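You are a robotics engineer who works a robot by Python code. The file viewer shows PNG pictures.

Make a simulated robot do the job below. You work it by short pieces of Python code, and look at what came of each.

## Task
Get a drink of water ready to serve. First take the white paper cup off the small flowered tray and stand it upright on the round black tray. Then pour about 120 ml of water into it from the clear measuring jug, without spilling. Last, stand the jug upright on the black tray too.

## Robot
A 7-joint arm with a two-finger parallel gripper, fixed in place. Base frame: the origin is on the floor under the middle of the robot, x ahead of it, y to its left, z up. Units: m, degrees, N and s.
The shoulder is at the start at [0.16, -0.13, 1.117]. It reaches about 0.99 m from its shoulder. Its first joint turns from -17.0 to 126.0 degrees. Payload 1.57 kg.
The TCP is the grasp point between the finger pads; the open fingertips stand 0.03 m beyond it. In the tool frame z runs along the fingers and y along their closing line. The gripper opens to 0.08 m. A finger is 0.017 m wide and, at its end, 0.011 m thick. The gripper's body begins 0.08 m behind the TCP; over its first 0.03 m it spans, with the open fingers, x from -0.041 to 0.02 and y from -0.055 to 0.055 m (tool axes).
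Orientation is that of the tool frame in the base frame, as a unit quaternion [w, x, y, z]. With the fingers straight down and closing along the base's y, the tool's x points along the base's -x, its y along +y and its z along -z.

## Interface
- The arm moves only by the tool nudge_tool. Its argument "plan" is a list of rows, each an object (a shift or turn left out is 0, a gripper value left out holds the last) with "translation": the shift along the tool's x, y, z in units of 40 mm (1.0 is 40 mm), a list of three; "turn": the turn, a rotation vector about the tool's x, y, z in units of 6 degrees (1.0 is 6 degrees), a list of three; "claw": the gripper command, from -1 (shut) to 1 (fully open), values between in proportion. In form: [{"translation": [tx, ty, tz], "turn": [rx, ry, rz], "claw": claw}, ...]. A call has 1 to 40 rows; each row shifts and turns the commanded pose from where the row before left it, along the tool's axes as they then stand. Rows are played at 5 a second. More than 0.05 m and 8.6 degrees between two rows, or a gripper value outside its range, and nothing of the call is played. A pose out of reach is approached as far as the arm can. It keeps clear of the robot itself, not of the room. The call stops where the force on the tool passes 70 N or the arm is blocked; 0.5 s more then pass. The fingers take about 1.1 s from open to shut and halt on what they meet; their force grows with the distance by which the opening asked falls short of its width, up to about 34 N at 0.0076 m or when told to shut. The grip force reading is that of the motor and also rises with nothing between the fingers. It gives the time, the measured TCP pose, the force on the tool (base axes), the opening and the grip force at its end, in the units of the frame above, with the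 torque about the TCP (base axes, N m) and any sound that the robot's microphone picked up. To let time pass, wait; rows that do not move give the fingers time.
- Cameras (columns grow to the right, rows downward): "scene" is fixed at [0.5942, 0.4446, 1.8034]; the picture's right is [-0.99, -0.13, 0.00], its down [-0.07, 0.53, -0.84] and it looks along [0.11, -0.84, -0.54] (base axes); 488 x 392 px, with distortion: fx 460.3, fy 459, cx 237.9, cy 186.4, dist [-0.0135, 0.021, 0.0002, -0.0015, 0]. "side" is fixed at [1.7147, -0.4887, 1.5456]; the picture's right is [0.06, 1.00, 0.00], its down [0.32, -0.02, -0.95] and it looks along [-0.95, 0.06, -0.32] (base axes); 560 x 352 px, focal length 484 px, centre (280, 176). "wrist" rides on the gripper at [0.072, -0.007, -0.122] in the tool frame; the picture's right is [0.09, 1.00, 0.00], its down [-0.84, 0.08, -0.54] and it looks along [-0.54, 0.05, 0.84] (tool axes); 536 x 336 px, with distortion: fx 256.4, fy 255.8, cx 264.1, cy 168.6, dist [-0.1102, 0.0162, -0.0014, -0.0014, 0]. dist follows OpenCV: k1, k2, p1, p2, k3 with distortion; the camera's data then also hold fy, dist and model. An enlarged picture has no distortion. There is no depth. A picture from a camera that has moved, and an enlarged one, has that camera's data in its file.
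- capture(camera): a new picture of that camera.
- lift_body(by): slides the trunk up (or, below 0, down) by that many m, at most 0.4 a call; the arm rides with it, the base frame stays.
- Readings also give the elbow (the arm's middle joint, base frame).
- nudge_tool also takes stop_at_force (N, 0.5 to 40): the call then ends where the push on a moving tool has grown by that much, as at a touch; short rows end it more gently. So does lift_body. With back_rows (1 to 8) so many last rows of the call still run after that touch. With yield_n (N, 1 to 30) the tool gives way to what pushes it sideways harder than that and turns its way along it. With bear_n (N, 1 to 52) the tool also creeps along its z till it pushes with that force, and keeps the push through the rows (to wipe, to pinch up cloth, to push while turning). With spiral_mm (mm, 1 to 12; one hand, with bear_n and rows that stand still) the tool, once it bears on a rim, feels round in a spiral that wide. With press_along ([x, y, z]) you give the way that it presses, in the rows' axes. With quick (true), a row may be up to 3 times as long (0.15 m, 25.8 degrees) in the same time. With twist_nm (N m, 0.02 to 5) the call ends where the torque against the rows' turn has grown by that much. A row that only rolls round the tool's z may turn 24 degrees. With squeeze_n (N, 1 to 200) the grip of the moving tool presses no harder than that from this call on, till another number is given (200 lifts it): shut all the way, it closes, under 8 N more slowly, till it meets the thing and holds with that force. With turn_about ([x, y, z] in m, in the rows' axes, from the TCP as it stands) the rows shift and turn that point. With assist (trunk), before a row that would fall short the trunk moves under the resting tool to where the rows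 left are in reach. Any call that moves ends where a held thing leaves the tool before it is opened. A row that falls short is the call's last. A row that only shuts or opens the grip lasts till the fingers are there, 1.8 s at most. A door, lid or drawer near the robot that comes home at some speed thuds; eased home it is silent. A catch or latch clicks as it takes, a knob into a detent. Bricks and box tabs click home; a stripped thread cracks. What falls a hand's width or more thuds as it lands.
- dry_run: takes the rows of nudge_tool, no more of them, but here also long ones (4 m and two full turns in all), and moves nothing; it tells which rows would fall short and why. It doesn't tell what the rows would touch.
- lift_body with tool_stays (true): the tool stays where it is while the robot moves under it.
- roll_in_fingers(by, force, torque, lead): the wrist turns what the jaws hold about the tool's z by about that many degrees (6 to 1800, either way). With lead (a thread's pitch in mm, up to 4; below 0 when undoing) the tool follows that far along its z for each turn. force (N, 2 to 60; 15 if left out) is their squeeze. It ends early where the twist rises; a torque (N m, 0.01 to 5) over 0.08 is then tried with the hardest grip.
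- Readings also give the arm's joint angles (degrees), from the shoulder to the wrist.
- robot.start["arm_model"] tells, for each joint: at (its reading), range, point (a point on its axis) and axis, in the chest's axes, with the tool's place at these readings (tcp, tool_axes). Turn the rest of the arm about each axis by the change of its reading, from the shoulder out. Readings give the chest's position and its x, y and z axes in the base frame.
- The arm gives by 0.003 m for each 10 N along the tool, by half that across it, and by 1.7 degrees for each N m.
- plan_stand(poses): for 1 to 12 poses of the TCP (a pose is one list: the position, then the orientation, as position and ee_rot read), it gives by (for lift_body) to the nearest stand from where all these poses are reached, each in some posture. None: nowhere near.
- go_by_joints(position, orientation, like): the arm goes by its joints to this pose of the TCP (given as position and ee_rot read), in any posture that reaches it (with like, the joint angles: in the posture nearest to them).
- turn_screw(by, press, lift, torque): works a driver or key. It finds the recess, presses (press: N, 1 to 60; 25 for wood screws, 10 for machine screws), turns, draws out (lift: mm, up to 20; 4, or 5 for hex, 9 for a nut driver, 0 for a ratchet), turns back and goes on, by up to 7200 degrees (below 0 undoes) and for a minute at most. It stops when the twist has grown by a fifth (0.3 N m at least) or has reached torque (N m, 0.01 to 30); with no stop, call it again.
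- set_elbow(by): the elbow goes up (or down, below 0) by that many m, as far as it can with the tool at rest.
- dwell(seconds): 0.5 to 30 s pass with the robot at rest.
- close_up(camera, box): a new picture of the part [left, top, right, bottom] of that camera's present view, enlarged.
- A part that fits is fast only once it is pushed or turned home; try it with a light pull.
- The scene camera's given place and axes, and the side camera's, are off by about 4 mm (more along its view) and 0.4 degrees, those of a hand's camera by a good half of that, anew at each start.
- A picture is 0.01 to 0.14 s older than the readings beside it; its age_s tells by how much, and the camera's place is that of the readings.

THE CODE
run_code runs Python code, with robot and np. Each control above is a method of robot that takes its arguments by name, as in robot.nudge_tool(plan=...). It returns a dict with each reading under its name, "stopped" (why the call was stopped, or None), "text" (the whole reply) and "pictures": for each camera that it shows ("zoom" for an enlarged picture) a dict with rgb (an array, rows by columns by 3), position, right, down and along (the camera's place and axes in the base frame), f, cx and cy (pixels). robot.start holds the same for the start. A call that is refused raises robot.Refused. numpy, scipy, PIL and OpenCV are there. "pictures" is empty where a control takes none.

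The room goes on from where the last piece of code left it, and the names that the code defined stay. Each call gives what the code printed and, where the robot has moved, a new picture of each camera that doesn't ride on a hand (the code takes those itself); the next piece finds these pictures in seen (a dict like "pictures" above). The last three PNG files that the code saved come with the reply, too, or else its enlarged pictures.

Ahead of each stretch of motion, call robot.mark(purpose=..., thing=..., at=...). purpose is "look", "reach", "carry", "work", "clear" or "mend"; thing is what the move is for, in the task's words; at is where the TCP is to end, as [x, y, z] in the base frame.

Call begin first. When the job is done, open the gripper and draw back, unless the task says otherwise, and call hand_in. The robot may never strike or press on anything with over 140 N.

Request:
begin()

```text
The code runs in /workdir/runs/start0.
time: 0.0
position: [0.4594, 0.0296, 1.4605]
ee_rot: [0.001, 0.0, 1.0, 0.0]
force: [0.4, -0.3, -0.2]
wrist_torque: [0.03, -0.04, -0.02]
grip_width: 0.0802
grasp_force: 0.1
joint angles: [56.5, 17.6, 112.8, 71.8, -17.8, 114.1, 49.8]
elbow: [0.2479, -0.201, 1.5059]
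trunk travel left (down, up): [-0.692, 0.098]
chest position: [0.1597, 0.0003, 1.1176]
chest axes: [[1.0, 0.0, -0.0004], [0.0, 1.0, -0.0002], [0.0004, 0.0002, 1.0]]
at 0 s; pictures: scene, side
```

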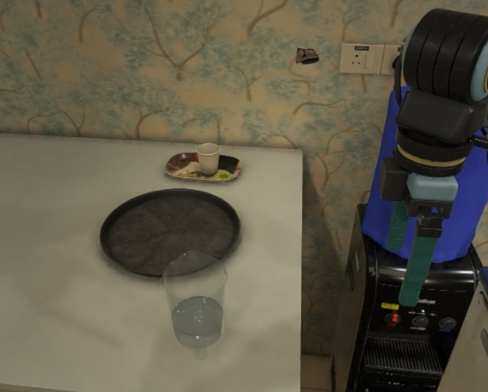

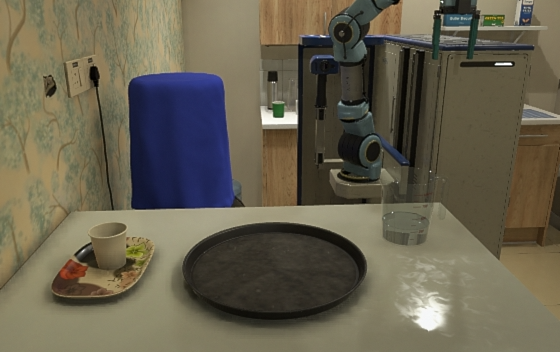

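```python
import json
print({k:v for k,v in robot.start.items() if k not in('pictures','text')})
for k,p in robot.start['pictures'].items():
    print(k,{a:b for a,b in p.items() if a!='rgb'})
from PIL import Image
def sv(p,n): Image.fromarray(p['rgb']).save(n)
z1=robot.close_up(camera='side',box=[360,155,470,260])['pictures']['zoom']
z2=robot.close_up(camera='scene',box=[140,240,260,370])['pictures']['zoom']
w=robot.capture(camera='wrist')['pictures']['wrist']
sv(z1,'a.png');sv(z2,'b.png');sv(w,'c.png')
print({a:b for a,b in z1.items() if a!='rgb'},z1['rgb'].shape)
print({a:b for a,b in w.items() if a!='rgb'})
```

```text
{'stopped': None, 'time': 0.0, 'position': [0.4594, 0.0296, 1.4605], 'ee_rot': [0.001, 0.0, 1.0, 0.0], 'force': [0.4, -0.3, -0.2], 'wrist_torque': [0.03, -0.04, -0.02], 'grip_width': 0.0802, 'grasp_force': 0.1, 'joint angles': [56.5, 17.6, 112.8, 71.8, -17.8, 114.1, 49.8], 'elbow': [0.2479, -0.201, 1.5059], 'trunk travel left (down, up)': [-0.692, 0.098], 'chest position': [0.1597, 0.0003, 1.1176], 'chest axes': [[1.0, 0.0, -0.0004], [0.0, 1.0, -0.0002], [0.0004, 0.0002, 1.0]], 'arm_model': {'at': [56.49, 17.59, 112.75, 71.8, -17.78, 114.12, 49.81], 'range': [[-15.0, 124.0], [-18.0, 155.0], [-147.0, 147.0], [2.0, 147.0], [-164.0, 164.0], [-115.0, 115.0], [-172.0, 172.0]], 'point': [[-0.0004, -0.1302, -0.0996], [-0.0004, -0.1302, 0.0004], [0.0197, -0.1607, 0.1156], [0.0887, -0.1999, 0.389], [0.1553, -0.1396, 0.4697], [0.2984, 0.0297, 0.569], [0.2984, 0.0297, 0.499]], 'axis': [[0.0004, 0.0002, -1.0], [0.8338, 0.5521, 0.0004], [0.1665, -0.2522, 0.9533], [-0.8079, 0.5194, 0.2785], [0.589, 0.6969, 0.4091], [-0.7637, 0.6456, -0.0001], [0.0004, 0.0003, -1.0]], 'slides': [False, False, False, False, False, False, False], 'tcp': [0.2985, 0.0298, 0.344], 'tool_axes':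 [[-1.0, 0.0002, -0.0004], [0.0002, 1.0, 0.0003], [0.0004, 0.0003, -1.0]]}}
scene {'position': array([0.5942, 0.4446, 1.8034]), 'right': array([-0.9915, -0.13  ,  0.    ]), 'down': array([-0.07  ,  0.5341, -0.8425]), 'along': array([ 0.1095, -0.8354, -0.5386]), 'f': 460.3, 'cx': 237.9, 'cy': 186.4, 'fy': 459.0, 'dist': array([-0.0135,  0.021 ,  0.0002, -0.0015,  0.    ]), 'model': 'radial', 'age_s': 0.109}
wrist {'position': array([0.387 , 0.0233, 1.5812]), 'right': array([-9.100e-02,  9.959e-01,  4.000e-04]), 'down': array([0.837 , 0.0763, 0.5419]), 'along': array([ 0.5396,  0.0497, -0.8405]), 'f': 256.4, 'cx': 264.1, 'cy': 168.6, 'fy': 255.8, 'dist': array([-0.1102,  0.0162, -0.0014, -0.0014,  0.    ]), 'model': 'radial', 'age_s': 0.111}
side {'position': array([ 1.7147, -0.4887,  1.5456]), 'right': array([0.0602, 0.9982, 0.    ]), 'down': array([ 0.3172, -0.0191, -0.9482]), 'along': array([-0.9465,  0.0571, -0.3177]), 'f': 483.6, 'cx': 280.0, 'cy': 176.0, 'age_s': 0.122}
{'position': array([ 1.7147, -0.4887,  1.5456]), 'right': array([0.0602, 0.9982, 0.    ]), 'down': array([ 0.3172, -0.0191, -0.9482]), 'along': array([-0.9465,  0.0571, -0.3177]), 'f': 1621.1, 'cx': -172.6, 'cy': 70.4, 'age_s': 0.122} (352, 560, 3)
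{'position': array([0.387 , 0.0233, 1.5812]), 'right': array([-9.100e-02,  9.959e-01,  4.000e-04]), 'down': array([0.837 , 0.0763, 0.5419]), 'along': array([ 0.5396,  0.0497, -0.8405]), 'f': 256.4, 'cx': 264.1, 'cy': 168.6, 'fy': 255.8, 'dist': array([-0.1102,  0.0162, -0.0014, -0.0014,  0.    ]), 'model': 'radial', 'age_s': 0.111}
at 0 s; pictures: a.png, b.png, c.png
```

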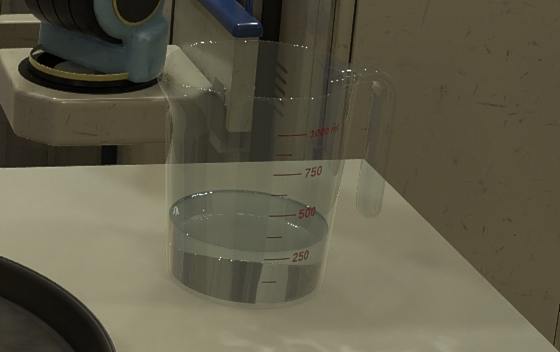

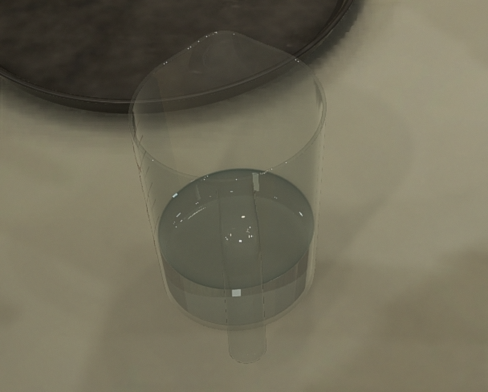

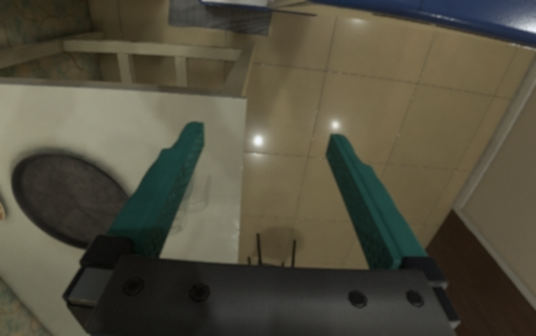

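```python
import cv2
def zoom(cam,box,name=None,scale=2):
    z=robot.close_up(camera=cam,box=box)['pictures']['zoom']
    if name:
        im=Image.fromarray(z['rgb']); im=im.resize((im.width*scale,im.height*scale),Image.BICUBIC); im.save(name)
    return z
def ray(p,u,v):
    fy=p.get('fy',p['f'])
    if 'dist' in p and p['dist'] is not None:
        K=np.array([[p['f'],0,p['cx']],[0,fy,p['cy']],[0,0,1]])
        x,y=cv2.undistortPoints(np.array([[[u,v]]],float),K,np.array(p['dist']))[0,0]
    else:
        x=(u-p['cx'])/p['f'];y=(v-p['cy'])/fy
    d=x*np.array(p['right'])+y*np.array(p['down'])+np.array(p['along'])
    return np.array(p['position']),d/np.linalg.norm(d)
def proj(p,X):
    X=np.atleast_2d(X)-np.array(p['position'])
    x=X@p['right'];y=X@p['down'];z=X@p['along']
    x=x/z;y=y/z
    if 'dist' in p and p['dist'] is not None:
        k1,k2,p1,p2,k3=p['dist'];r2=x*x+y*y
        s=1+k1*r2+k2*r2**2+k3*r2**3
        x,y=x*s+2*p1*x*y+p2*(r2+2*x*x),y*s+p1*(r2+2*y*y)+2*p2*x*y
    return np.stack([p['f']*x+p['cx'],p.get('fy',p['f'])*y+p['cy']],-1)
def tri(*rs):
    A=np.zeros((3,3));b=np.zeros(3)
    for o,d in rs:
        M=np.eye(3)-np.outer(d,d);A+=M;b+=M@o
    X=np.linalg.solve(A,b)
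    return X,[np.linalg.norm(np.cross(X-o,d)) for o,d in rs]
def onz(p,u,v,z):
    o,d=ray(p,u,v);return o+d*(z-o[2])/d[2]
zc1=zoom('side',[70,212,150,282],'a.png')
zc2=zoom('scene',[178,135,240,185],'b.png')
for z in (zc1,zc2):print(z['f'],z['cx'],z['cy'],z['rgb'].shape)
```

```text
2431.6 1134.9 -181.0 (352, 560, 3)
3593.1 469.4 402.3 (392, 488, 3)
at 0 s; pictures: a.png, b.png
```

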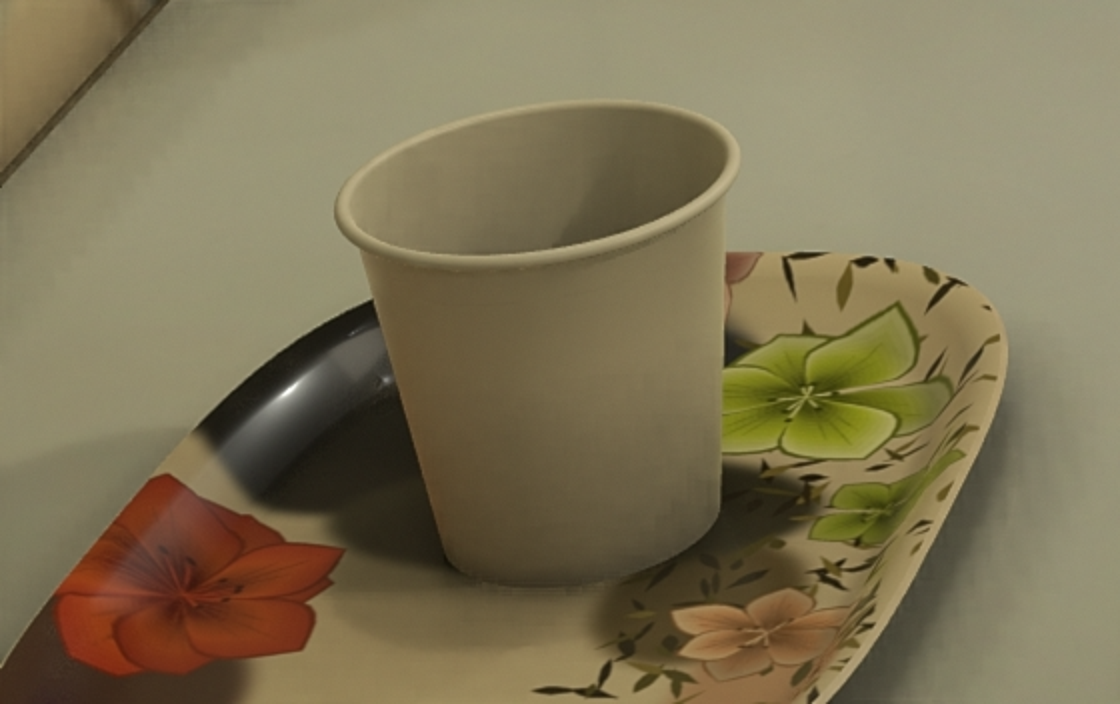

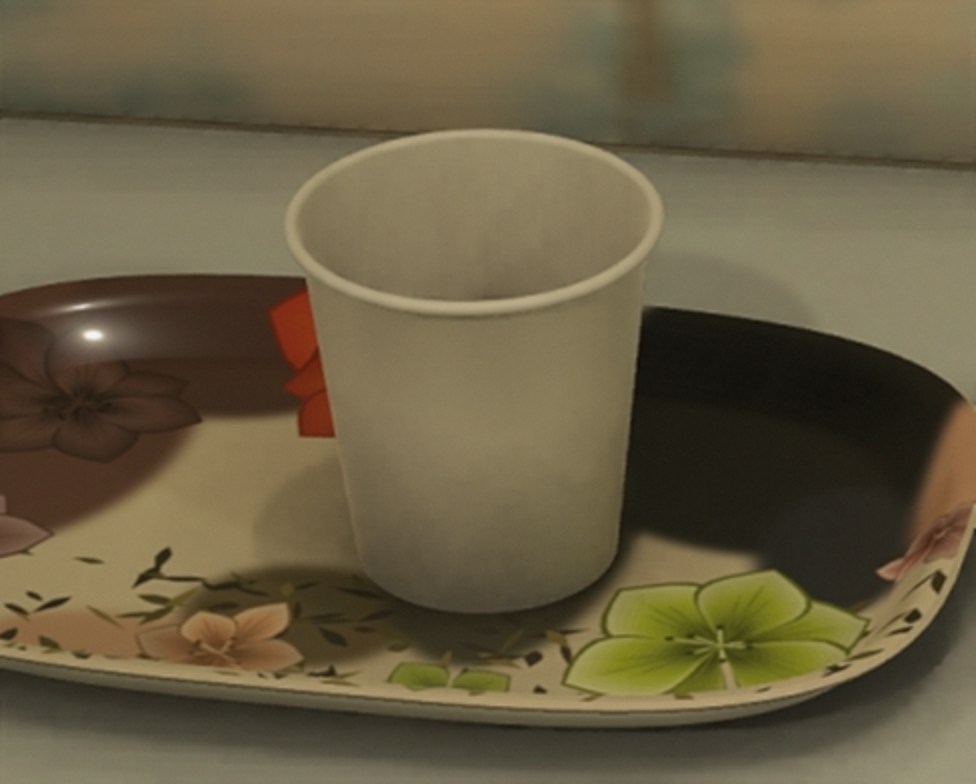

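```python
from scipy.optimize import least_squares
def circ_res(p,pts,c,z,r,scale=2):
    out=[]
    th=np.linspace(0,2*np.pi,1441)
    P=proj(p,np.stack([c[0]+r*np.cos(th),c[1]+r*np.sin(th),z+0*th],1))
    for u,v in pts:
        q=np.array([(u+.5)/scale-.5,(v+.5)/scale-.5])
        i=np.argmin(np.linalg.norm(P[:-1]-q,axis=1));t=P[i+1]-P[i];t/=np.linalg.norm(t)
        out.append(((q-P[i])@np.array([-t[1],t[0]]))/p['f']*1000)
    return out
r1=[(343,210),(400,151),(500,115),(600,103),(700,120),(733,155),(700,205),(600,248),(500,263),(420,259),(365,240)]
r2=[(293,225),(330,168),(400,141),(480,133),(570,145),(630,174),(656,215),(630,262),(560,298),(470,309),(380,297),(315,265)]
b1=[(447,560),(480,582),(540,587),(620,578),(690,547),(719,513)]
b2=[(360,565),(400,597),(480,613),(560,600),(605,572),(617,548)]
print(tri(ray(zc1,538/2,183/2),ray(zc2,475/2,221/2)))
X0=tri(ray(zc1,538/2,183/2),ray(zc2,475/2,221/2))[0]
s=least_squares(lambda x:circ_res(zc1,r1,x[:2],x[2],x[3])+circ_res(zc2,r2,x[:2],x[2],x[3])+circ_res(zc1,b1,x[:2],x[4],x[5])+circ_res(zc2,b2,x[:2],x[4],x[5]),[*X0,.037,X0[2]-.08,.027],diff_step=1e-4)
print(s.x,np.round(s.fun,1))
zt1=zoom('side',[175,205,375,330],'a.png')
zt2=zoom('scene',[90,175,250,290],'b.png')
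zj1=zoom('side',[360,160,470,255],'c.png')
```

```text
(array([ 0.84375561, -0.76902796,  1.1487632 ]), [np.float64(0.0008684270578663377), np.float64(0.0008684270578660903)])
[ 0.84362714 -0.7686035   1.14951896  0.03557566  1.07612309  0.02610875] [ 0.5  0.2  0.6  0.9  0.4 -0.6 -0.6 -0.2 -0.2 -0.2 -0.2  0.   0.  -0.2
 -0.4 -0.7 -1.1 -0.6  0.2  1.   0.9  0.7  0.4  0.3  0.2 -0.6 -0.3 -0.4
 -0.7  0.6  0.6  0.7  0.5  0.2 -0.3]
at 0 s; pictures: a.png, b.png, c.png
```

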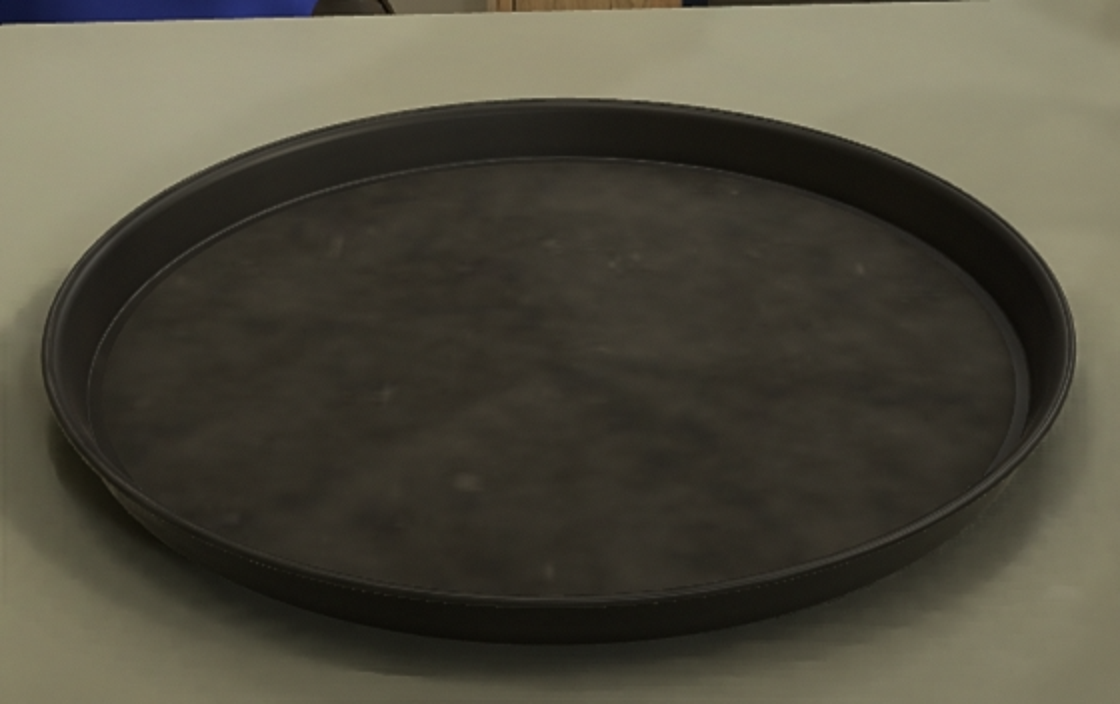

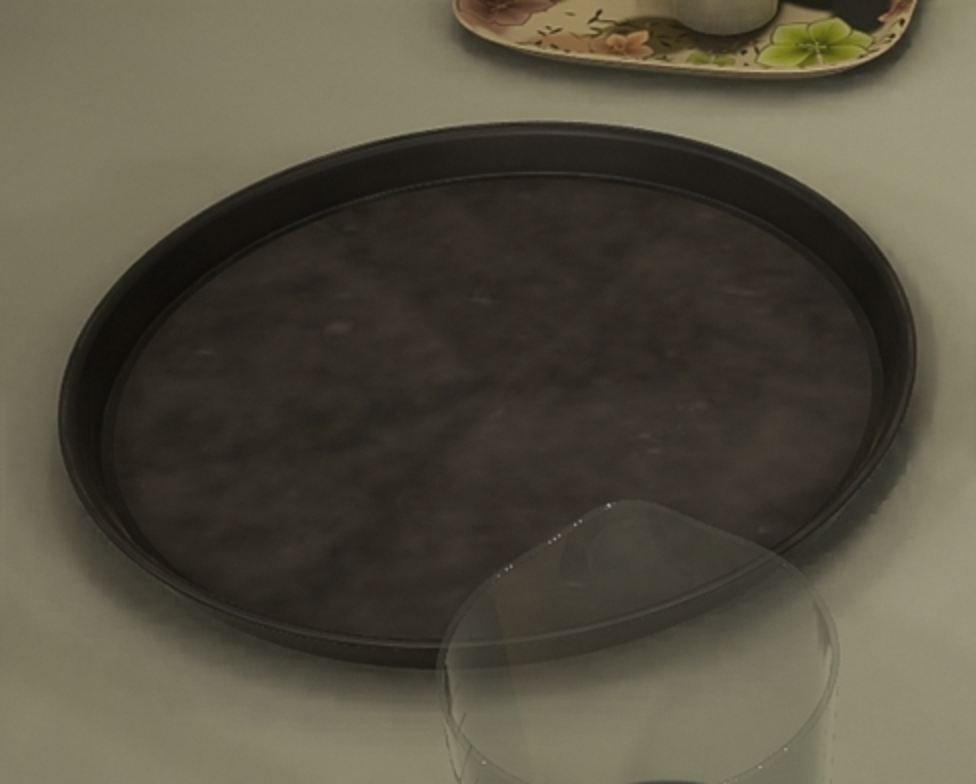

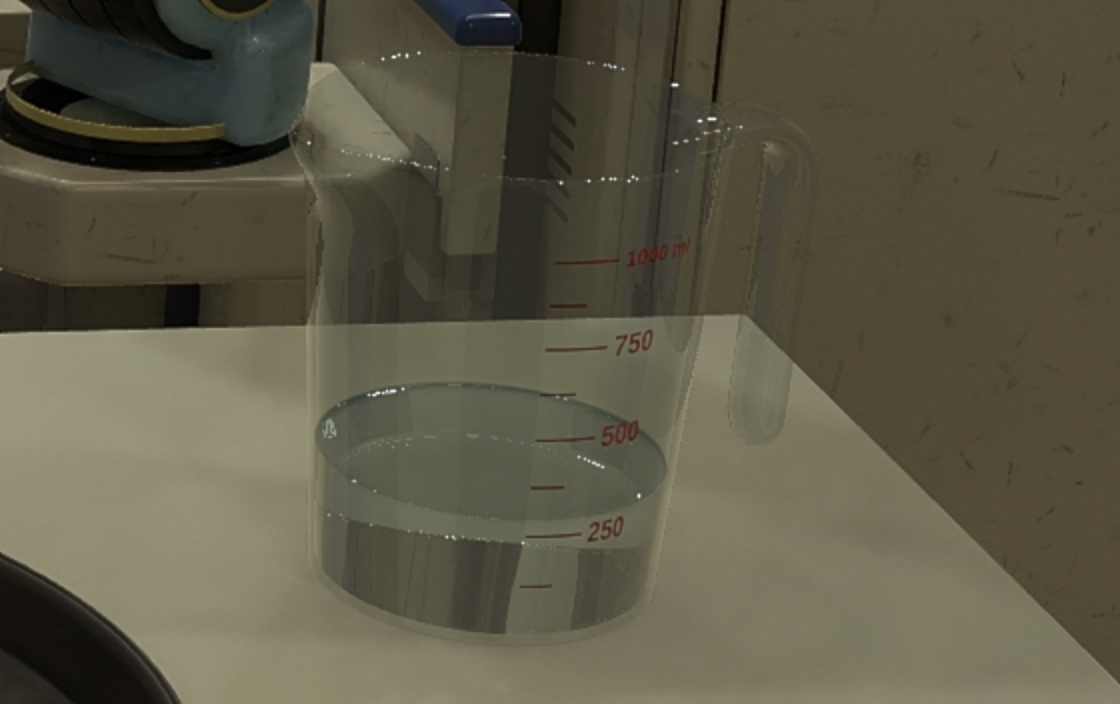

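```python
t1=[(42,350),(75,262),(180,180),(350,121),(560,98),(760,116),(930,172),(1040,257),(1076,345),(1045,436),(940,519),(780,578),(560,607),(350,585),(180,525),(75,445)]
t2=[(59,415),(90,322),(180,229),(340,151),(540,121),(700,143),(830,208),(900,290),(917,355),(890,445),(820,525),(400,648),(250,619),(130,551),(75,480)]
f1=[(88,390),(120,310),(240,222),(400,173),(560,157),(740,175),(900,229),(1000,305),(1029,380)]
f2=[(102,430),(140,335),(240,248),(400,187),(540,173),(680,190),(800,248),(870,330),(884,380)]
s=least_squares(lambda x:circ_res(zt1,t1,x[:2],x[2],x[3])+circ_res(zt2,t2,x[:2],x[2],x[3])+circ_res(zt1,f1,x[:2],x[4],x[5])+circ_res(zt2,f2,x[:2],x[4],x[5]),[.86,-.45,1.1,.18,1.07,.16],diff_step=1e-4)
print(s.x,np.round(s.fun,1))
def enh(z,name,scale=2,clip=3):
    g=cv2.cvtColor(z['rgb'],cv2.COLOR_RGB2LAB);g[...,0]=cv2.createCLAHE(clip,(4,4)).apply(g[...,0])
    im=Image.fromarray(cv2.cvtColor(g,cv2.COLOR_LAB2RGB));im.resize((im.width*scale,im.height*scale),Image.BICUBIC).save(name)
zj2=zoom('scene',[150,245,245,365]);enh(zj2,'a.png')
enh(zj1,'b.png')
zj3=zoom('side',[405,166,460,224]);enh(zj3,'c.png')
```

```text
[ 0.88101638 -0.44817788  1.09577195  0.1748173   1.07674851  0.16094169] [ 0.9  1.6  1.3  0.8  0.9  1.2  1.2  0.6  0.7  0.5 -0.4 -0.3  1.   0.6
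  0.2  1.1 -0.6 -1.6 -1.4 -0.5 -0.1 -0.8 -2.4 -1.9 -0.4 -0.3  0.   0.7
 -0.1 -1.3 -1.3  0.8  0.8  0.3 -0.1  0.3  0.   0.3  1.2  0.1 -0.3  0.1
  0.3 -0.  -0.6 -0.6 -1.9 -1.3 -0.2]
at 0 s; pictures: a.png, b.png, c.png
```

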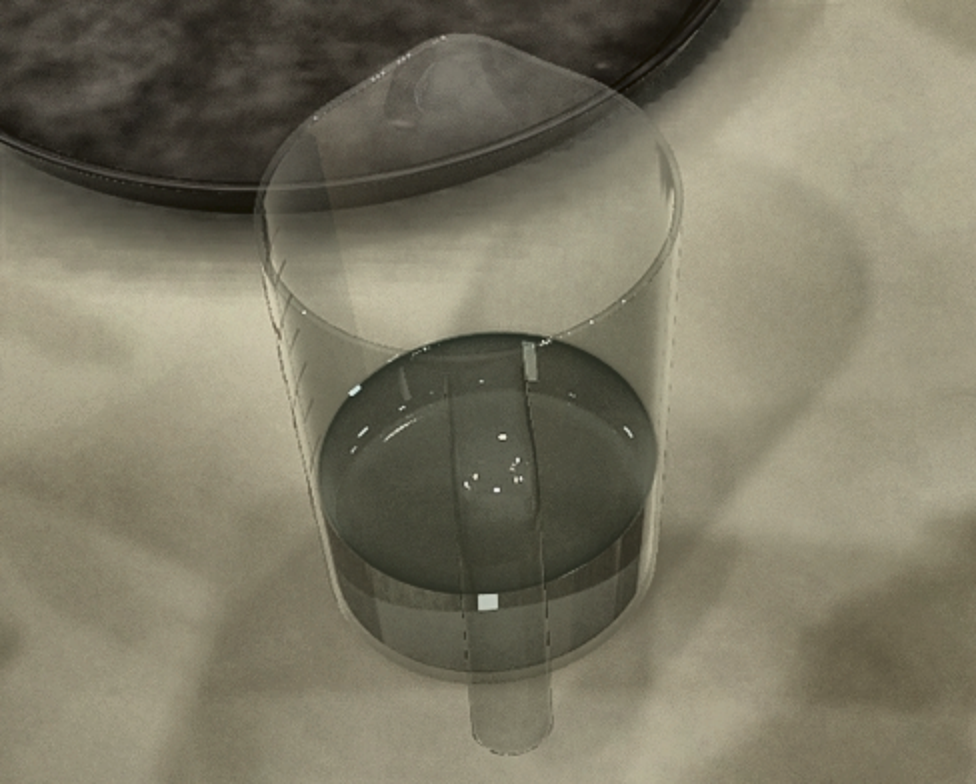

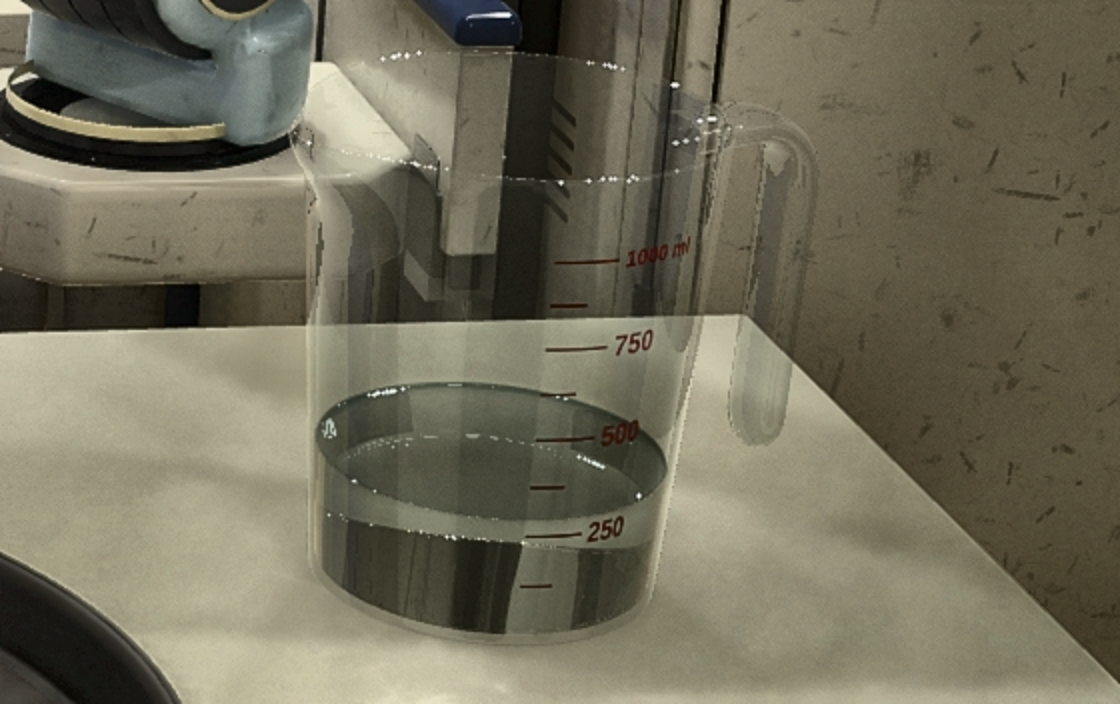

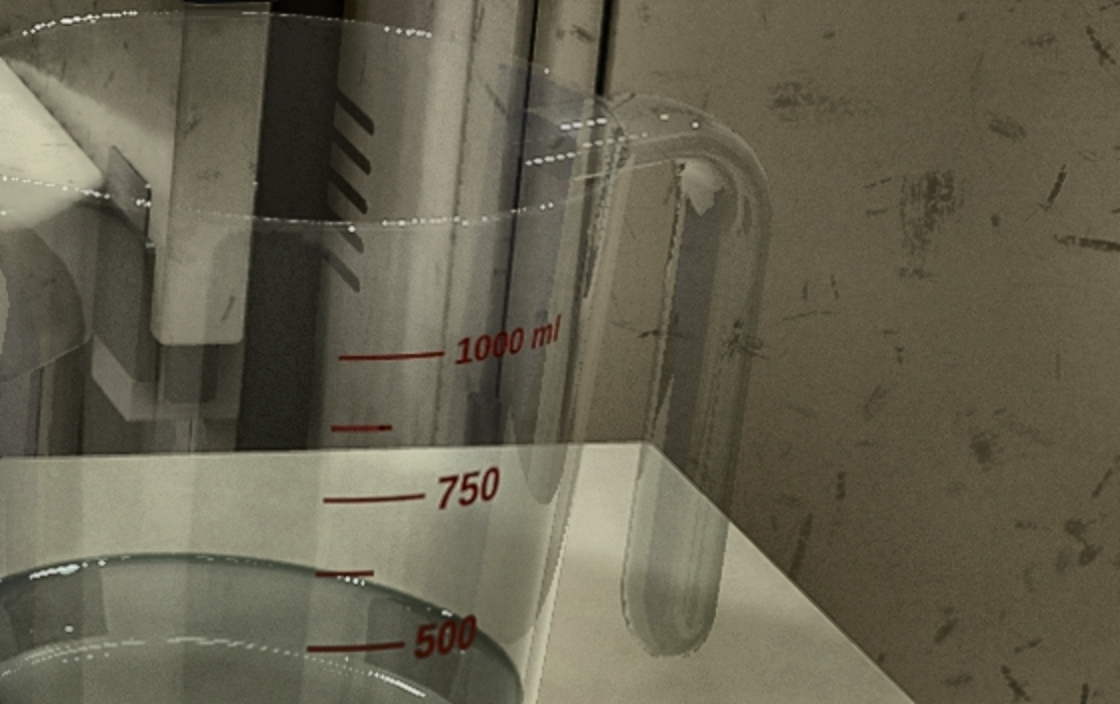

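```python
jr1=[(385,59),(420,54),(520,55),(570,60),(620,68),(675,86),(715,112),(718,140),(680,168),(636,178),(600,181),(560,182),(500,178)]
jr2=[(257,215),(275,160),(270,275),(305,314),(360,343),(545,343),(592,323),(625,300),(665,255),(682,195),(665,140),(630,102)]
jb1=[(311,565),(345,603),(420,633),(520,645),(600,635),(645,612)]
jb2=[(338,606),(370,648),(430,676),(500,684),(570,668),(620,633),(652,585)]
jw1=[(316,435),(340,405),(400,387),(460,382),(540,390),(610,413),(655,444),(667,470),(640,499),(580,517),(520,520),(440,511),(370,490),(330,462)]
jw2=[(319,470),(340,405),(400,355),(500,332),(580,347),(635,392),(657,455),(635,525),(570,578),(485,595),(400,578),(340,530)]
def f(x):
    c=x[:2]
    return circ_res(zj1,jr1,c,x[2],x[3])+circ_res(zj2,jr2,c,x[2],x[3])+circ_res(zj1,jb1,c,x[4],x[5])+circ_res(zj2,jb2,c,x[4],x[5])+circ_res(zj1,jw1,c,x[6],x[7])+circ_res(zj2,jw2,c,x[6],x[7])
X0=tri(ray(zj1,490/2,451/2),ray(zj2,488/2,463/2));print(X0)
X0=X0[0]
s=least_squares(f,[X0[0],X0[1],1.21,.06,1.07,.05,1.11,.052],diff_step=1e-4);print(s.x,np.round(s.fun,1))
J=s.x
print('spout',tri(ray(zj1,291/2,133/2),ray(zj2,458/2,34/2)))
print('spout on z',onz(zj2,458/2,34/2,J[2]),onz(zj1,291/2,133/2,J[2]))
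print('handle end',tri(ray(zj1,756/2,436/2),ray(zj2,512/2,738/2)))
print('handle top',tri(ray(zj1,785/2,135/2),ray(zj2,498/2,490/2)))
# marks
for ml,u,v in [(1000,556,263),(875,551,306),(750,546,350),(625,541,395),(500,536,440),(375,531,487),(250,526,536),(125,520,586)]:
    o,d=ray(zj1,u/2-.25,v/2-.25)
    ts=np.linspace(.8,1.3,50001);P=o+ts[:,None]*d
    R=J[5]+(P[:,2]-J[4])/(J[2]-J[4])*(J[3]-J[5])
    i=np.argmax(np.linalg.norm(P[:,:2]-J[:2],axis=1)<R);print(ml,P[i],np.degrees(np.arctan2(P[i,1]-J[1],P[i,0]-J[0])))
S=robot.start['pictures']
print('table',[onz(S['side'],u,v,1.072) for u,v in [(72,211),(441,203),(559,331),(0,288)]],[onz(S['scene'],u,v,1.072) for u,v in [(302,150),(301,390),(0,133)]])
```

```text
(array([ 0.75143247, -0.15322053,  1.11261113]), [np.float64(0.0006715281974073139), np.float64(0.0006715281974072652)])
[ 0.75148036 -0.15456416  1.21837989  0.05886393  1.07360407  0.04972364
  1.11376352  0.05040873] [-0.2 -0.  -0.2  0.1  0.5  0.3 -0.3 -2.  -0.2  0.1  0.1  0.1 -0.  -0.1
 -0.2  0.6  0.6  0.4  0.1  0.1 -0.1  0.   0.2  0.   0.1 -1.  -0.2  0.1
  0.3  0.8  2.1 -0.  -0.3 -1.4 -0.8  0.2  0.2  0.5 -1.  -1.3 -0.9 -0.2
  0.3  0.3  0.7  1.8  0.9  0.7  0.6  0.5  0.5 -0.4 -0.6  0.6  0.7  0.5
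  0.9 -0.1 -0.1  0.6  0.8 -0.6 -1.6 -1.9]
spout (array([ 0.76909741, -0.223637  ,  1.21896693]), [np.float64(0.0009819925900860225), np.float64(0.000981992590086068)])
spout on z [ 0.76948265 -0.2229484   1.21837989] [ 0.76519381 -0.22330538  1.21837989]
handle end (array([ 0.7275628 , -0.06364986,  1.10563666]), [np.float64(0.0021560790886809406), np.float64(0.002156079088680935)])
handle top (array([ 0.72707704, -0.06500055,  1.20292572]), [np.float64(0.0020345121926491246), np.float64(0.0020345121926491007)])
1000 [ 0.80864116 -0.15894026  1.19407969] -4.377895027333663
875 [ 0.8078161  -0.15890537  1.18102747] -4.406479552152879
750 [ 0.80696636 -0.15883738  1.16753665] -4.403905678794361
625 [ 0.8060885  -0.15873476  1.15359455] -4.367385208376998
500 [ 0.8052081  -0.15863351  1.13950755] -4.331324487565603
375 [ 0.80427925 -0.1584627   1.12463279] -4.222919823403539
250 [ 0.80330454 -0.15822252  1.10894821] -4.037914087344414
125 [ 0.80227447 -0.15822828  1.0927496 ] -4.125981396678001
table [array([ 0.55077645, -0.94671962,  1.072     ]), array([0.55350791, 0.007536  , 1.072     ]), array([ 1.09748918, -0.01109811,  1.072     ]), array([ 0.91444254, -0.95169846,  1.072     ])] [array([ 0.55828516, -0.94448015,  1.072     ]), array([ 0.54761848, -0.04874457,  1.072     ]), array([ 1.64030804, -0.93431402,  1.072     ])]
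at 0 s; pictures: none, as the robot has not moved
```

```python
from scipy.spatial.transform import Rotation as Ro, Slerp
AM=robot.start['arm_model']
q0=np.array(AM['at']);PT=np.array(AM['point']);AX=np.array(AM['axis']);RG=np.array(AM['range'])
def fk(q,chest=np.array([0.1597,0.0003,1.1176]),pts=False):
    R=np.eye(3);t=np.zeros(3);P=[]
    for i in range(7):
        P.append(R@PT[i]+t+chest)
        Ri=Ro.from_rotvec(AX[i]/np.linalg.norm(AX[i])*np.radians(q[i]-q0[i])).as_matrix()
        t=t+R@(PT[i]-Ri@PT[i]);R=R@Ri
    p=R@np.array(AM['tcp'])+t+chest;Rt=R@np.array(AM['tool_axes']).T
    return (p,Rt,np.array(P)) if pts else (p,Rt)
def q2R(q): return Ro.from_quat([q[1],q[2],q[3],q[0]]).as_matrix()
def R2q(R):
    x,y,z,w=Ro.from_matrix(R).as_quat();return [float(w),float(x),float(y),float(z)]
def Rap(az,pitch):
    a,p=np.radians([az,pitch])
    z=np.array([np.cos(a)*np.cos(p),np.sin(a)*np.cos(p),-np.sin(p)])
    x=np.array([np.cos(a)*np.sin(p),np.sin(a)*np.sin(p),np.cos(p)])
    return np.stack([x,np.cross(z,x),z],1)
def ik(p,R,qs,w=2e-4):
    def f(q):
        pp,RR=fk(q);return np.r_[(pp-p)*10,Ro.from_matrix(RR@R.T).as_rotvec()*3,(q-qs)*w]
    s=least_squares(f,np.clip(qs,RG[:,0]+.1,RG[:,1]-.1),bounds=(RG[:,0],RG[:,1]));return s.x,np.linalg.norm(s.fun[:6])
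np.set_printoptions(precision=4,suppress=True,linewidth=160)
print(fk(q0))
cupg=np.array([0.8436,-0.7686,1.118])
for nm,p,R in [('cup',cupg,Rap(-43,22)),('cup',cupg,Rap(-35,22)),('put',np.array([.86,-.52,1.118]),Rap(-25,22)),('jug',np.array([.7275,-.0645,1.16]),Rap(15,30))]:
    for seed in (q0,[50,60,20,60,0,-20,-100],[50,60,60,60,-90,30,-100],[50,60,60,60,90,30,100],[50,60,0,60,0,-20,170]):
        q,e=ik(p,R,np.array(seed,float));print(nm,q.round(0),round(e,4),fk(q,pts=True)[2][3])
zf1=zoom('scene',[370,150,480,315],'a.png');zf2=zoom('side',[420,0,490,66],'b.png')
zf3=zoom('side',[280,0,560,200],'c.png')
```

```text
(array([0.4582, 0.0301, 1.4616]), array([[-1.    ,  0.0002,  0.0004],
       [ 0.0002,  1.    ,  0.0003],
       [-0.0004,  0.0003, -1.    ]]))
cup [  59.   69.   49.   45.  -98.   20. -123.] 0.0006 [ 0.3834 -0.4444  1.2392]
cup [  46.   62.    9.   45.  -39.    6. -148.] 0.0002 [ 0.4234 -0.3964  1.2699]
cup [  59.   69.   49.   45.  -98.   20. -123.] 0.0001 [ 0.383  -0.445   1.2384]
cup [ 56.  67.  39.  45.  90. -16.  58.] 0.0003 [ 0.3916 -0.4337  1.2506]
cup [ 42.  62.  -2.  45.   9.   5. 172.] 0.0001 [ 0.4353 -0.3834  1.2708]
cup [  48.   63.    9.   44. -139.   -9.  -51.] 0.0004 [ 0.4142 -0.4075  1.2656]
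cup [ 34.  66. -34.  44. -84. -23. -71.] 0.0005 [ 0.4638 -0.3608  1.2515]
cup [  64.   74.   63.   44.  -87.   19. -150.] 0.0003 [ 0.3644 -0.4649  1.2155]
cup [ 45.  63.  -2.  44.  62.  12. 116.] 0.0004 [ 0.4262 -0.3955  1.2664]
cup [ 53.  64.  22.  44.  -1.   7. 160.] 0.0001 [ 0.3999 -0.4225  1.2605]
put [  61.   51.   50.   88. -145.   23.  -68.] 0.0002 [ 0.3447 -0.4045  1.3504]
put [  24.   41.  -11.   88.  -26.  -20. -151.] 0.0001 [ 0.426  -0.2541  1.396 ]
put [  69.   62.   69.   88. -137.   33.  -91.] 0.0001 [ 0.324  -0.456   1.2922]
put [ 64.  55.  57.  88.  39. -27. 103.] 0.0002 [ 0.336  -0.4243  1.3322]
put [ 40.  41.  14.  88.  -2. -17. 172.] 0.0 [ 0.3926 -0.3111  1.3947]
jug [ 60.  28.  76. 127.  38. -21. 119.] 0.0003 [ 0.2901 -0.2835  1.4689]
jug [  19.   11.   24.  127.  -25.  -18. -166.] 0.0002 [ 0.2694 -0.1516  1.5069]
jug [  64.   50.   93.  127. -123.   39.  -93.] 0.0001 [ 0.3303 -0.3867  1.3799]
jug [ 63.  36.  84. 127.  49. -27. 103.] 0.0002 [ 0.3033 -0.3274  1.4406]
jug [ 41.  15.  49. 127.  -6. -16. 172.] 0.0001 [ 0.2731 -0.1908  1.5016]
at 0 s; pictures: a.png, b.png, c.png
```

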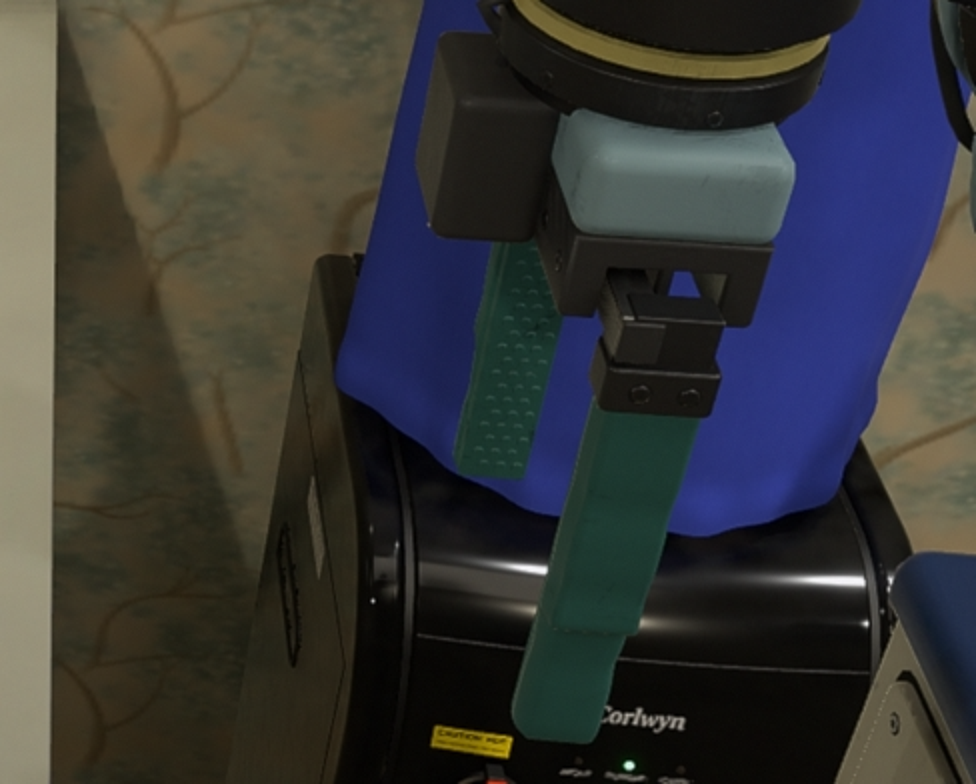

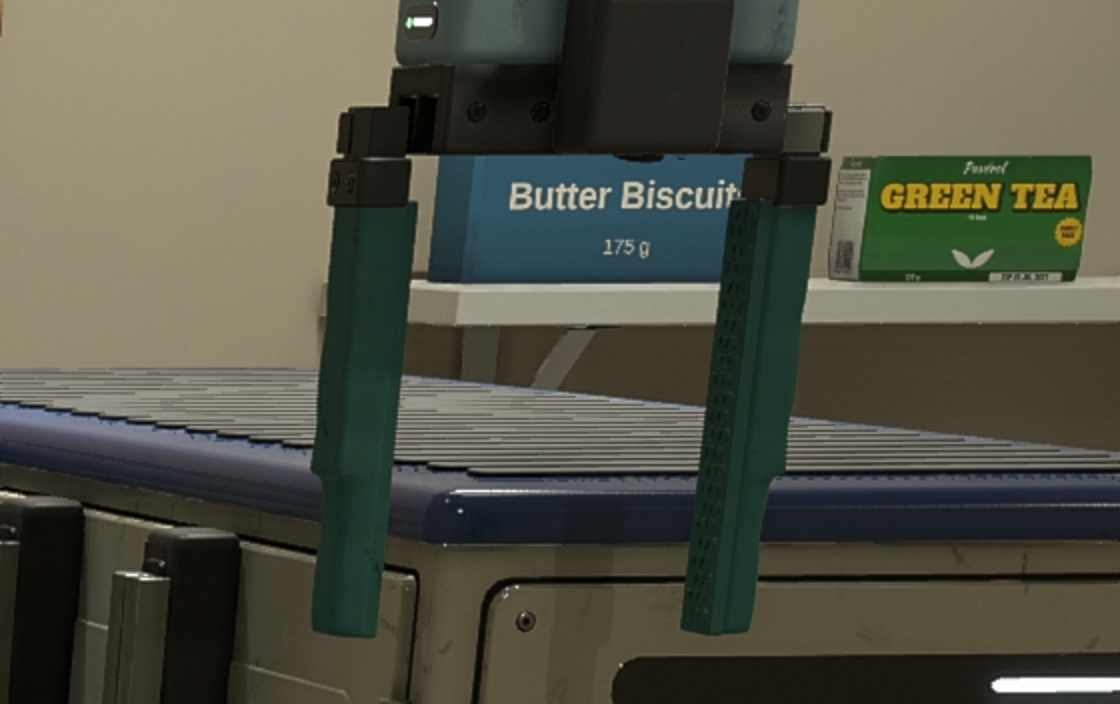

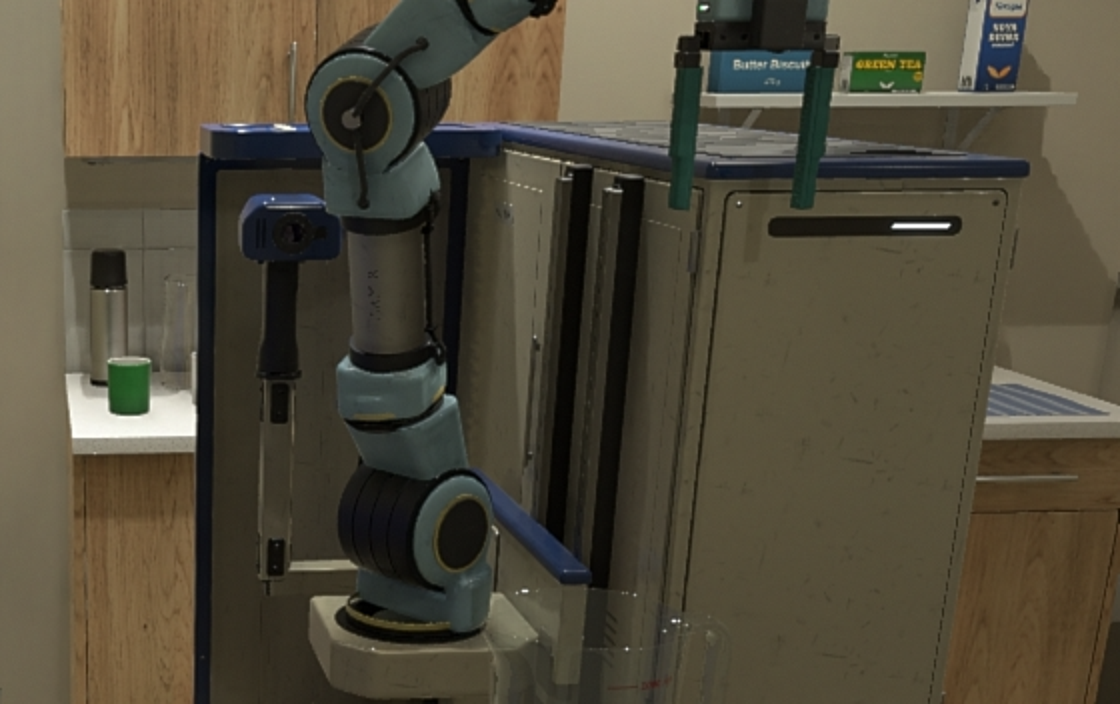

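```python
st=robot.start
p0=np.array(st['position']);R0=q2R(st['ee_rot'])
for sy in(-1,1):
  for sx in(-1,1):
    for yy in (.0401,.051):
      X=p0+R0@np.array([sx*.0085,sy*yy,.03]);print(sx,sy,yy,(proj(zf1,X)[0]*2+.5).round(),(proj(zf2,X)[0]*2+.5).round())
print('bottle',tri(ray(S['side'],176,76),ray(S['scene'],450,85)))
def Rdn(az,pitch): return Rap(az,pitch)@np.diag([-1.,-1,1])
def rows(poses,p,R,claws=None):
    out=[]
    for i,(pp,RR) in enumerate(poses):
        r={'translation':(R.T@(pp-p)/.04).tolist(),'turn':(np.degrees(Ro.from_matrix(R.T@RR).as_rotvec())/6).tolist()}
        if claws is not None and claws[i] is not None:r['claw']=float(claws[i])
        out.append(r);p,R=pp,RR
    return out
def ease(t): return t*t*(3-2*t)
def bez(P,t):
    P=[np.array(a,float) for a in P]
    while len(P)>1:P=[(1-t)*a+t*b for a,b in zip(P[:-1],P[1:])]
    return P[0]
def prof(n,a=.25):
    t=(np.arange(n)+.5)/n;v=np.minimum(1,np.minimum(t/a,(1-t)/a));v=np.sin(v*np.pi/2);return np.cumsum(v)/v.sum()
def path(P,Ra,Rb,n,r0=0,r1=1,a=.25):
    T=np.linspace(0,1,400);C=np.array([bez(P,t) for t in T]);L=np.r_[0,np.cumsum(np.linalg.norm(np.diff(C,axis=0),axis=1))];L/=L[-1]
    sl=Slerp([0,1],Ro.from_matrix([Ra,Rb]));out=[]
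    for s in prof(n,a):
        out.append((bez(P,np.interp(s,L,T)),sl(np.clip((s-r0)/(r1-r0),0,1)).as_matrix()))
    return out
Rc=Rdn(-42,30)
cupg=np.array([0.8436,-0.7686,1.124])
pg=cupg-Rc[:,2]*.010
pre=pg-Rc[:,2]*.085
ps=path([p0,[.56,-.25,1.44],pre-Rc[:,2]*.18,pre],R0,Rc,26,0,.9)
print(pre,pg)
r=robot.dry_run(plan=rows(ps+[(pg,Rc),(pg+[0,0,.05],Rc)],p0,R0));print(r['text'])
q=q0.copy()
for pp,RR in ps+[(pg,Rc)]:
    q,e=ik(pp,RR,q);P=fk(q,pts=True)[2];print(pp,q.round(),P[3].round(2),P[5].round(2))
```

```text
-1 -1 0.0401 [458. 479.] [362. 653.]
-1 -1 0.051 [453. 452.] [318. 653.]
1 -1 0.0401 [525. 485.] [337. 646.]
1 -1 0.051 [519. 458.] [293. 647.]
-1 1 0.0401 [508. 706.] [687. 651.]
-1 1 0.051 [515. 742.] [731. 651.]
1 1 0.0401 [584. 713.] [657. 645.]
1 1 0.051 [593. 749.] [700. 644.]
bottle (array([ 0.2105, -0.7189,  1.3826]), [np.float64(0.016215076769131104), np.float64(0.016215076769131108)])
[ 0.7825 -0.7135  1.1715] [ 0.8372 -0.7628  1.129 ]
every row is in reach
[0.4611 0.025  1.4601] [ 57.  18. 114.  72. -19. 114.  50.] [ 0.25 -0.2   1.51] [0.46 0.03 1.69]
[0.4659 0.0114 1.459 ] [ 60.  19. 116.  73. -21. 114.  50.] [ 0.25 -0.21  1.5 ] [0.46 0.01 1.68]
[ 0.4737 -0.0104  1.4566] [ 64.  21. 119.  75. -24. 113.  50.] [ 0.25 -0.23  1.5 ] [ 0.46 -0.01  1.68]
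[ 0.4837 -0.0391  1.4526] [ 68.  24. 123.  77. -28. 113.  49.] [ 0.24 -0.25  1.49] [ 0.46 -0.03  1.68]
[ 0.4955 -0.0729  1.4469] [ 72.  27. 126.  80. -33. 111.  48.] [ 0.24 -0.27  1.49] [ 0.46 -0.06  1.67]
[ 0.5083 -0.1098  1.4394] [ 76.  30. 128.  82. -37. 110.  47.] [ 0.23 -0.3   1.48] [ 0.47 -0.09  1.66]
[ 0.5214 -0.1475  1.4306] [ 79.  33. 129.  85. -42. 108.  46.] [ 0.23 -0.32  1.47] [ 0.47 -0.12  1.65]
[ 0.5344 -0.185   1.4207] [ 82.  36. 129.  87. -47. 105.  45.] [ 0.22 -0.34  1.46] [ 0.47 -0.15  1.63]
[ 0.5474 -0.2223  1.4098] [ 85.  38. 128.  90. -51. 103.  44.] [ 0.21 -0.36  1.45] [ 0.48 -0.18  1.62]
[ 0.5604 -0.2593  1.3981] [ 87.  41. 127.  92. -56. 100.  43.] [ 0.2  -0.37  1.44] [ 0.48 -0.21  1.6 ]
[ 0.5735 -0.296   1.3855] [ 89.  43. 126.  93. -60.  96.  43.] [ 0.19 -0.39  1.43] [ 0.48 -0.24  1.58]
[ 0.5867 -0.3323  1.3722] [ 91.  46. 124.  95. -65.  92.  42.] [ 0.19 -0.4   1.42] [ 0.49 -0.27  1.57]
[ 0.6001 -0.3684  1.3583] [ 92.  48. 122.  96. -70.  89.  42.] [ 0.18 -0.42  1.4 ] [ 0.49 -0.3   1.55]
[ 0.6138 -0.4041  1.3436] [ 92.  50. 119.  96. -74.  85.  43.] [ 0.18 -0.43  1.39] [ 0.5  -0.33  1.52]
[ 0.6278 -0.4394  1.3283] [ 93.  52. 116.  97. -79.  81.  43.] [ 0.18 -0.44  1.38] [ 0.51 -0.36  1.5 ]
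[ 0.6421 -0.4743  1.3124] [ 93.  55. 113.  96. -84.  77.  44.] [ 0.18 -0.45  1.36] [ 0.52 -0.39  1.48]
[ 0.6569 -0.5087  1.2959] [ 92.  57. 109.  95. -90.  73.  46.] [ 0.18 -0.46  1.35] [ 0.53 -0.41  1.45]
[ 0.6723 -0.5425  1.2789] [ 91.  59. 106.  94. -95.  69.  47.] [ 0.19 -0.47  1.33] [ 0.54 -0.44  1.43]
[ 0.6885 -0.5757  1.2612] [  90.   62.  103.   92. -101.   65.   49.] [ 0.2  -0.48  1.32] [ 0.55 -0.46  1.4 ]
[ 0.7056 -0.6081  1.243 ] [  88.   64.  100.   89. -106.   61.   52.] [ 0.21 -0.49  1.3 ] [ 0.56 -0.49  1.37]
[ 0.7233 -0.6386  1.2247] [  86.   67.   97.   86. -112.   58.   54.] [ 0.23 -0.5   1.28] [ 0.58 -0.51  1.34]
[ 0.7409 -0.6652  1.2075] [  83.   70.   95.   81. -116.   55.   54.] [ 0.24 -0.5   1.26] [ 0.6  -0.53  1.32]
[ 0.7571 -0.6866  1.1927] [  80.   72.   93.   75. -116.   53.   51.] [ 0.26 -0.5   1.25] [ 0.61 -0.56  1.31]
[ 0.7704 -0.7018  1.1812] [  78.   73.   92.   71. -116.   51.   49.] [ 0.28 -0.5   1.24] [ 0.63 -0.57  1.29]
[ 0.7793 -0.7107  1.174 ] [  76.   74.   92.   67. -116.   50.   47.] [ 0.29 -0.5   1.23] [ 0.63 -0.58  1.29]
[ 0.7825 -0.7135  1.1715] [  76.   74.   92.   66. -116.   50.   46.] [ 0.29 -0.5   1.23] [ 0.64 -0.58  1.28]
[ 0.8372 -0.7628  1.129 ] [  62.   81.   92.   39. -111.   43.   29.] [ 0.38 -0.46  1.18] [ 0.69 -0.63  1.24]
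at 0 s; pictures: scene, side
```

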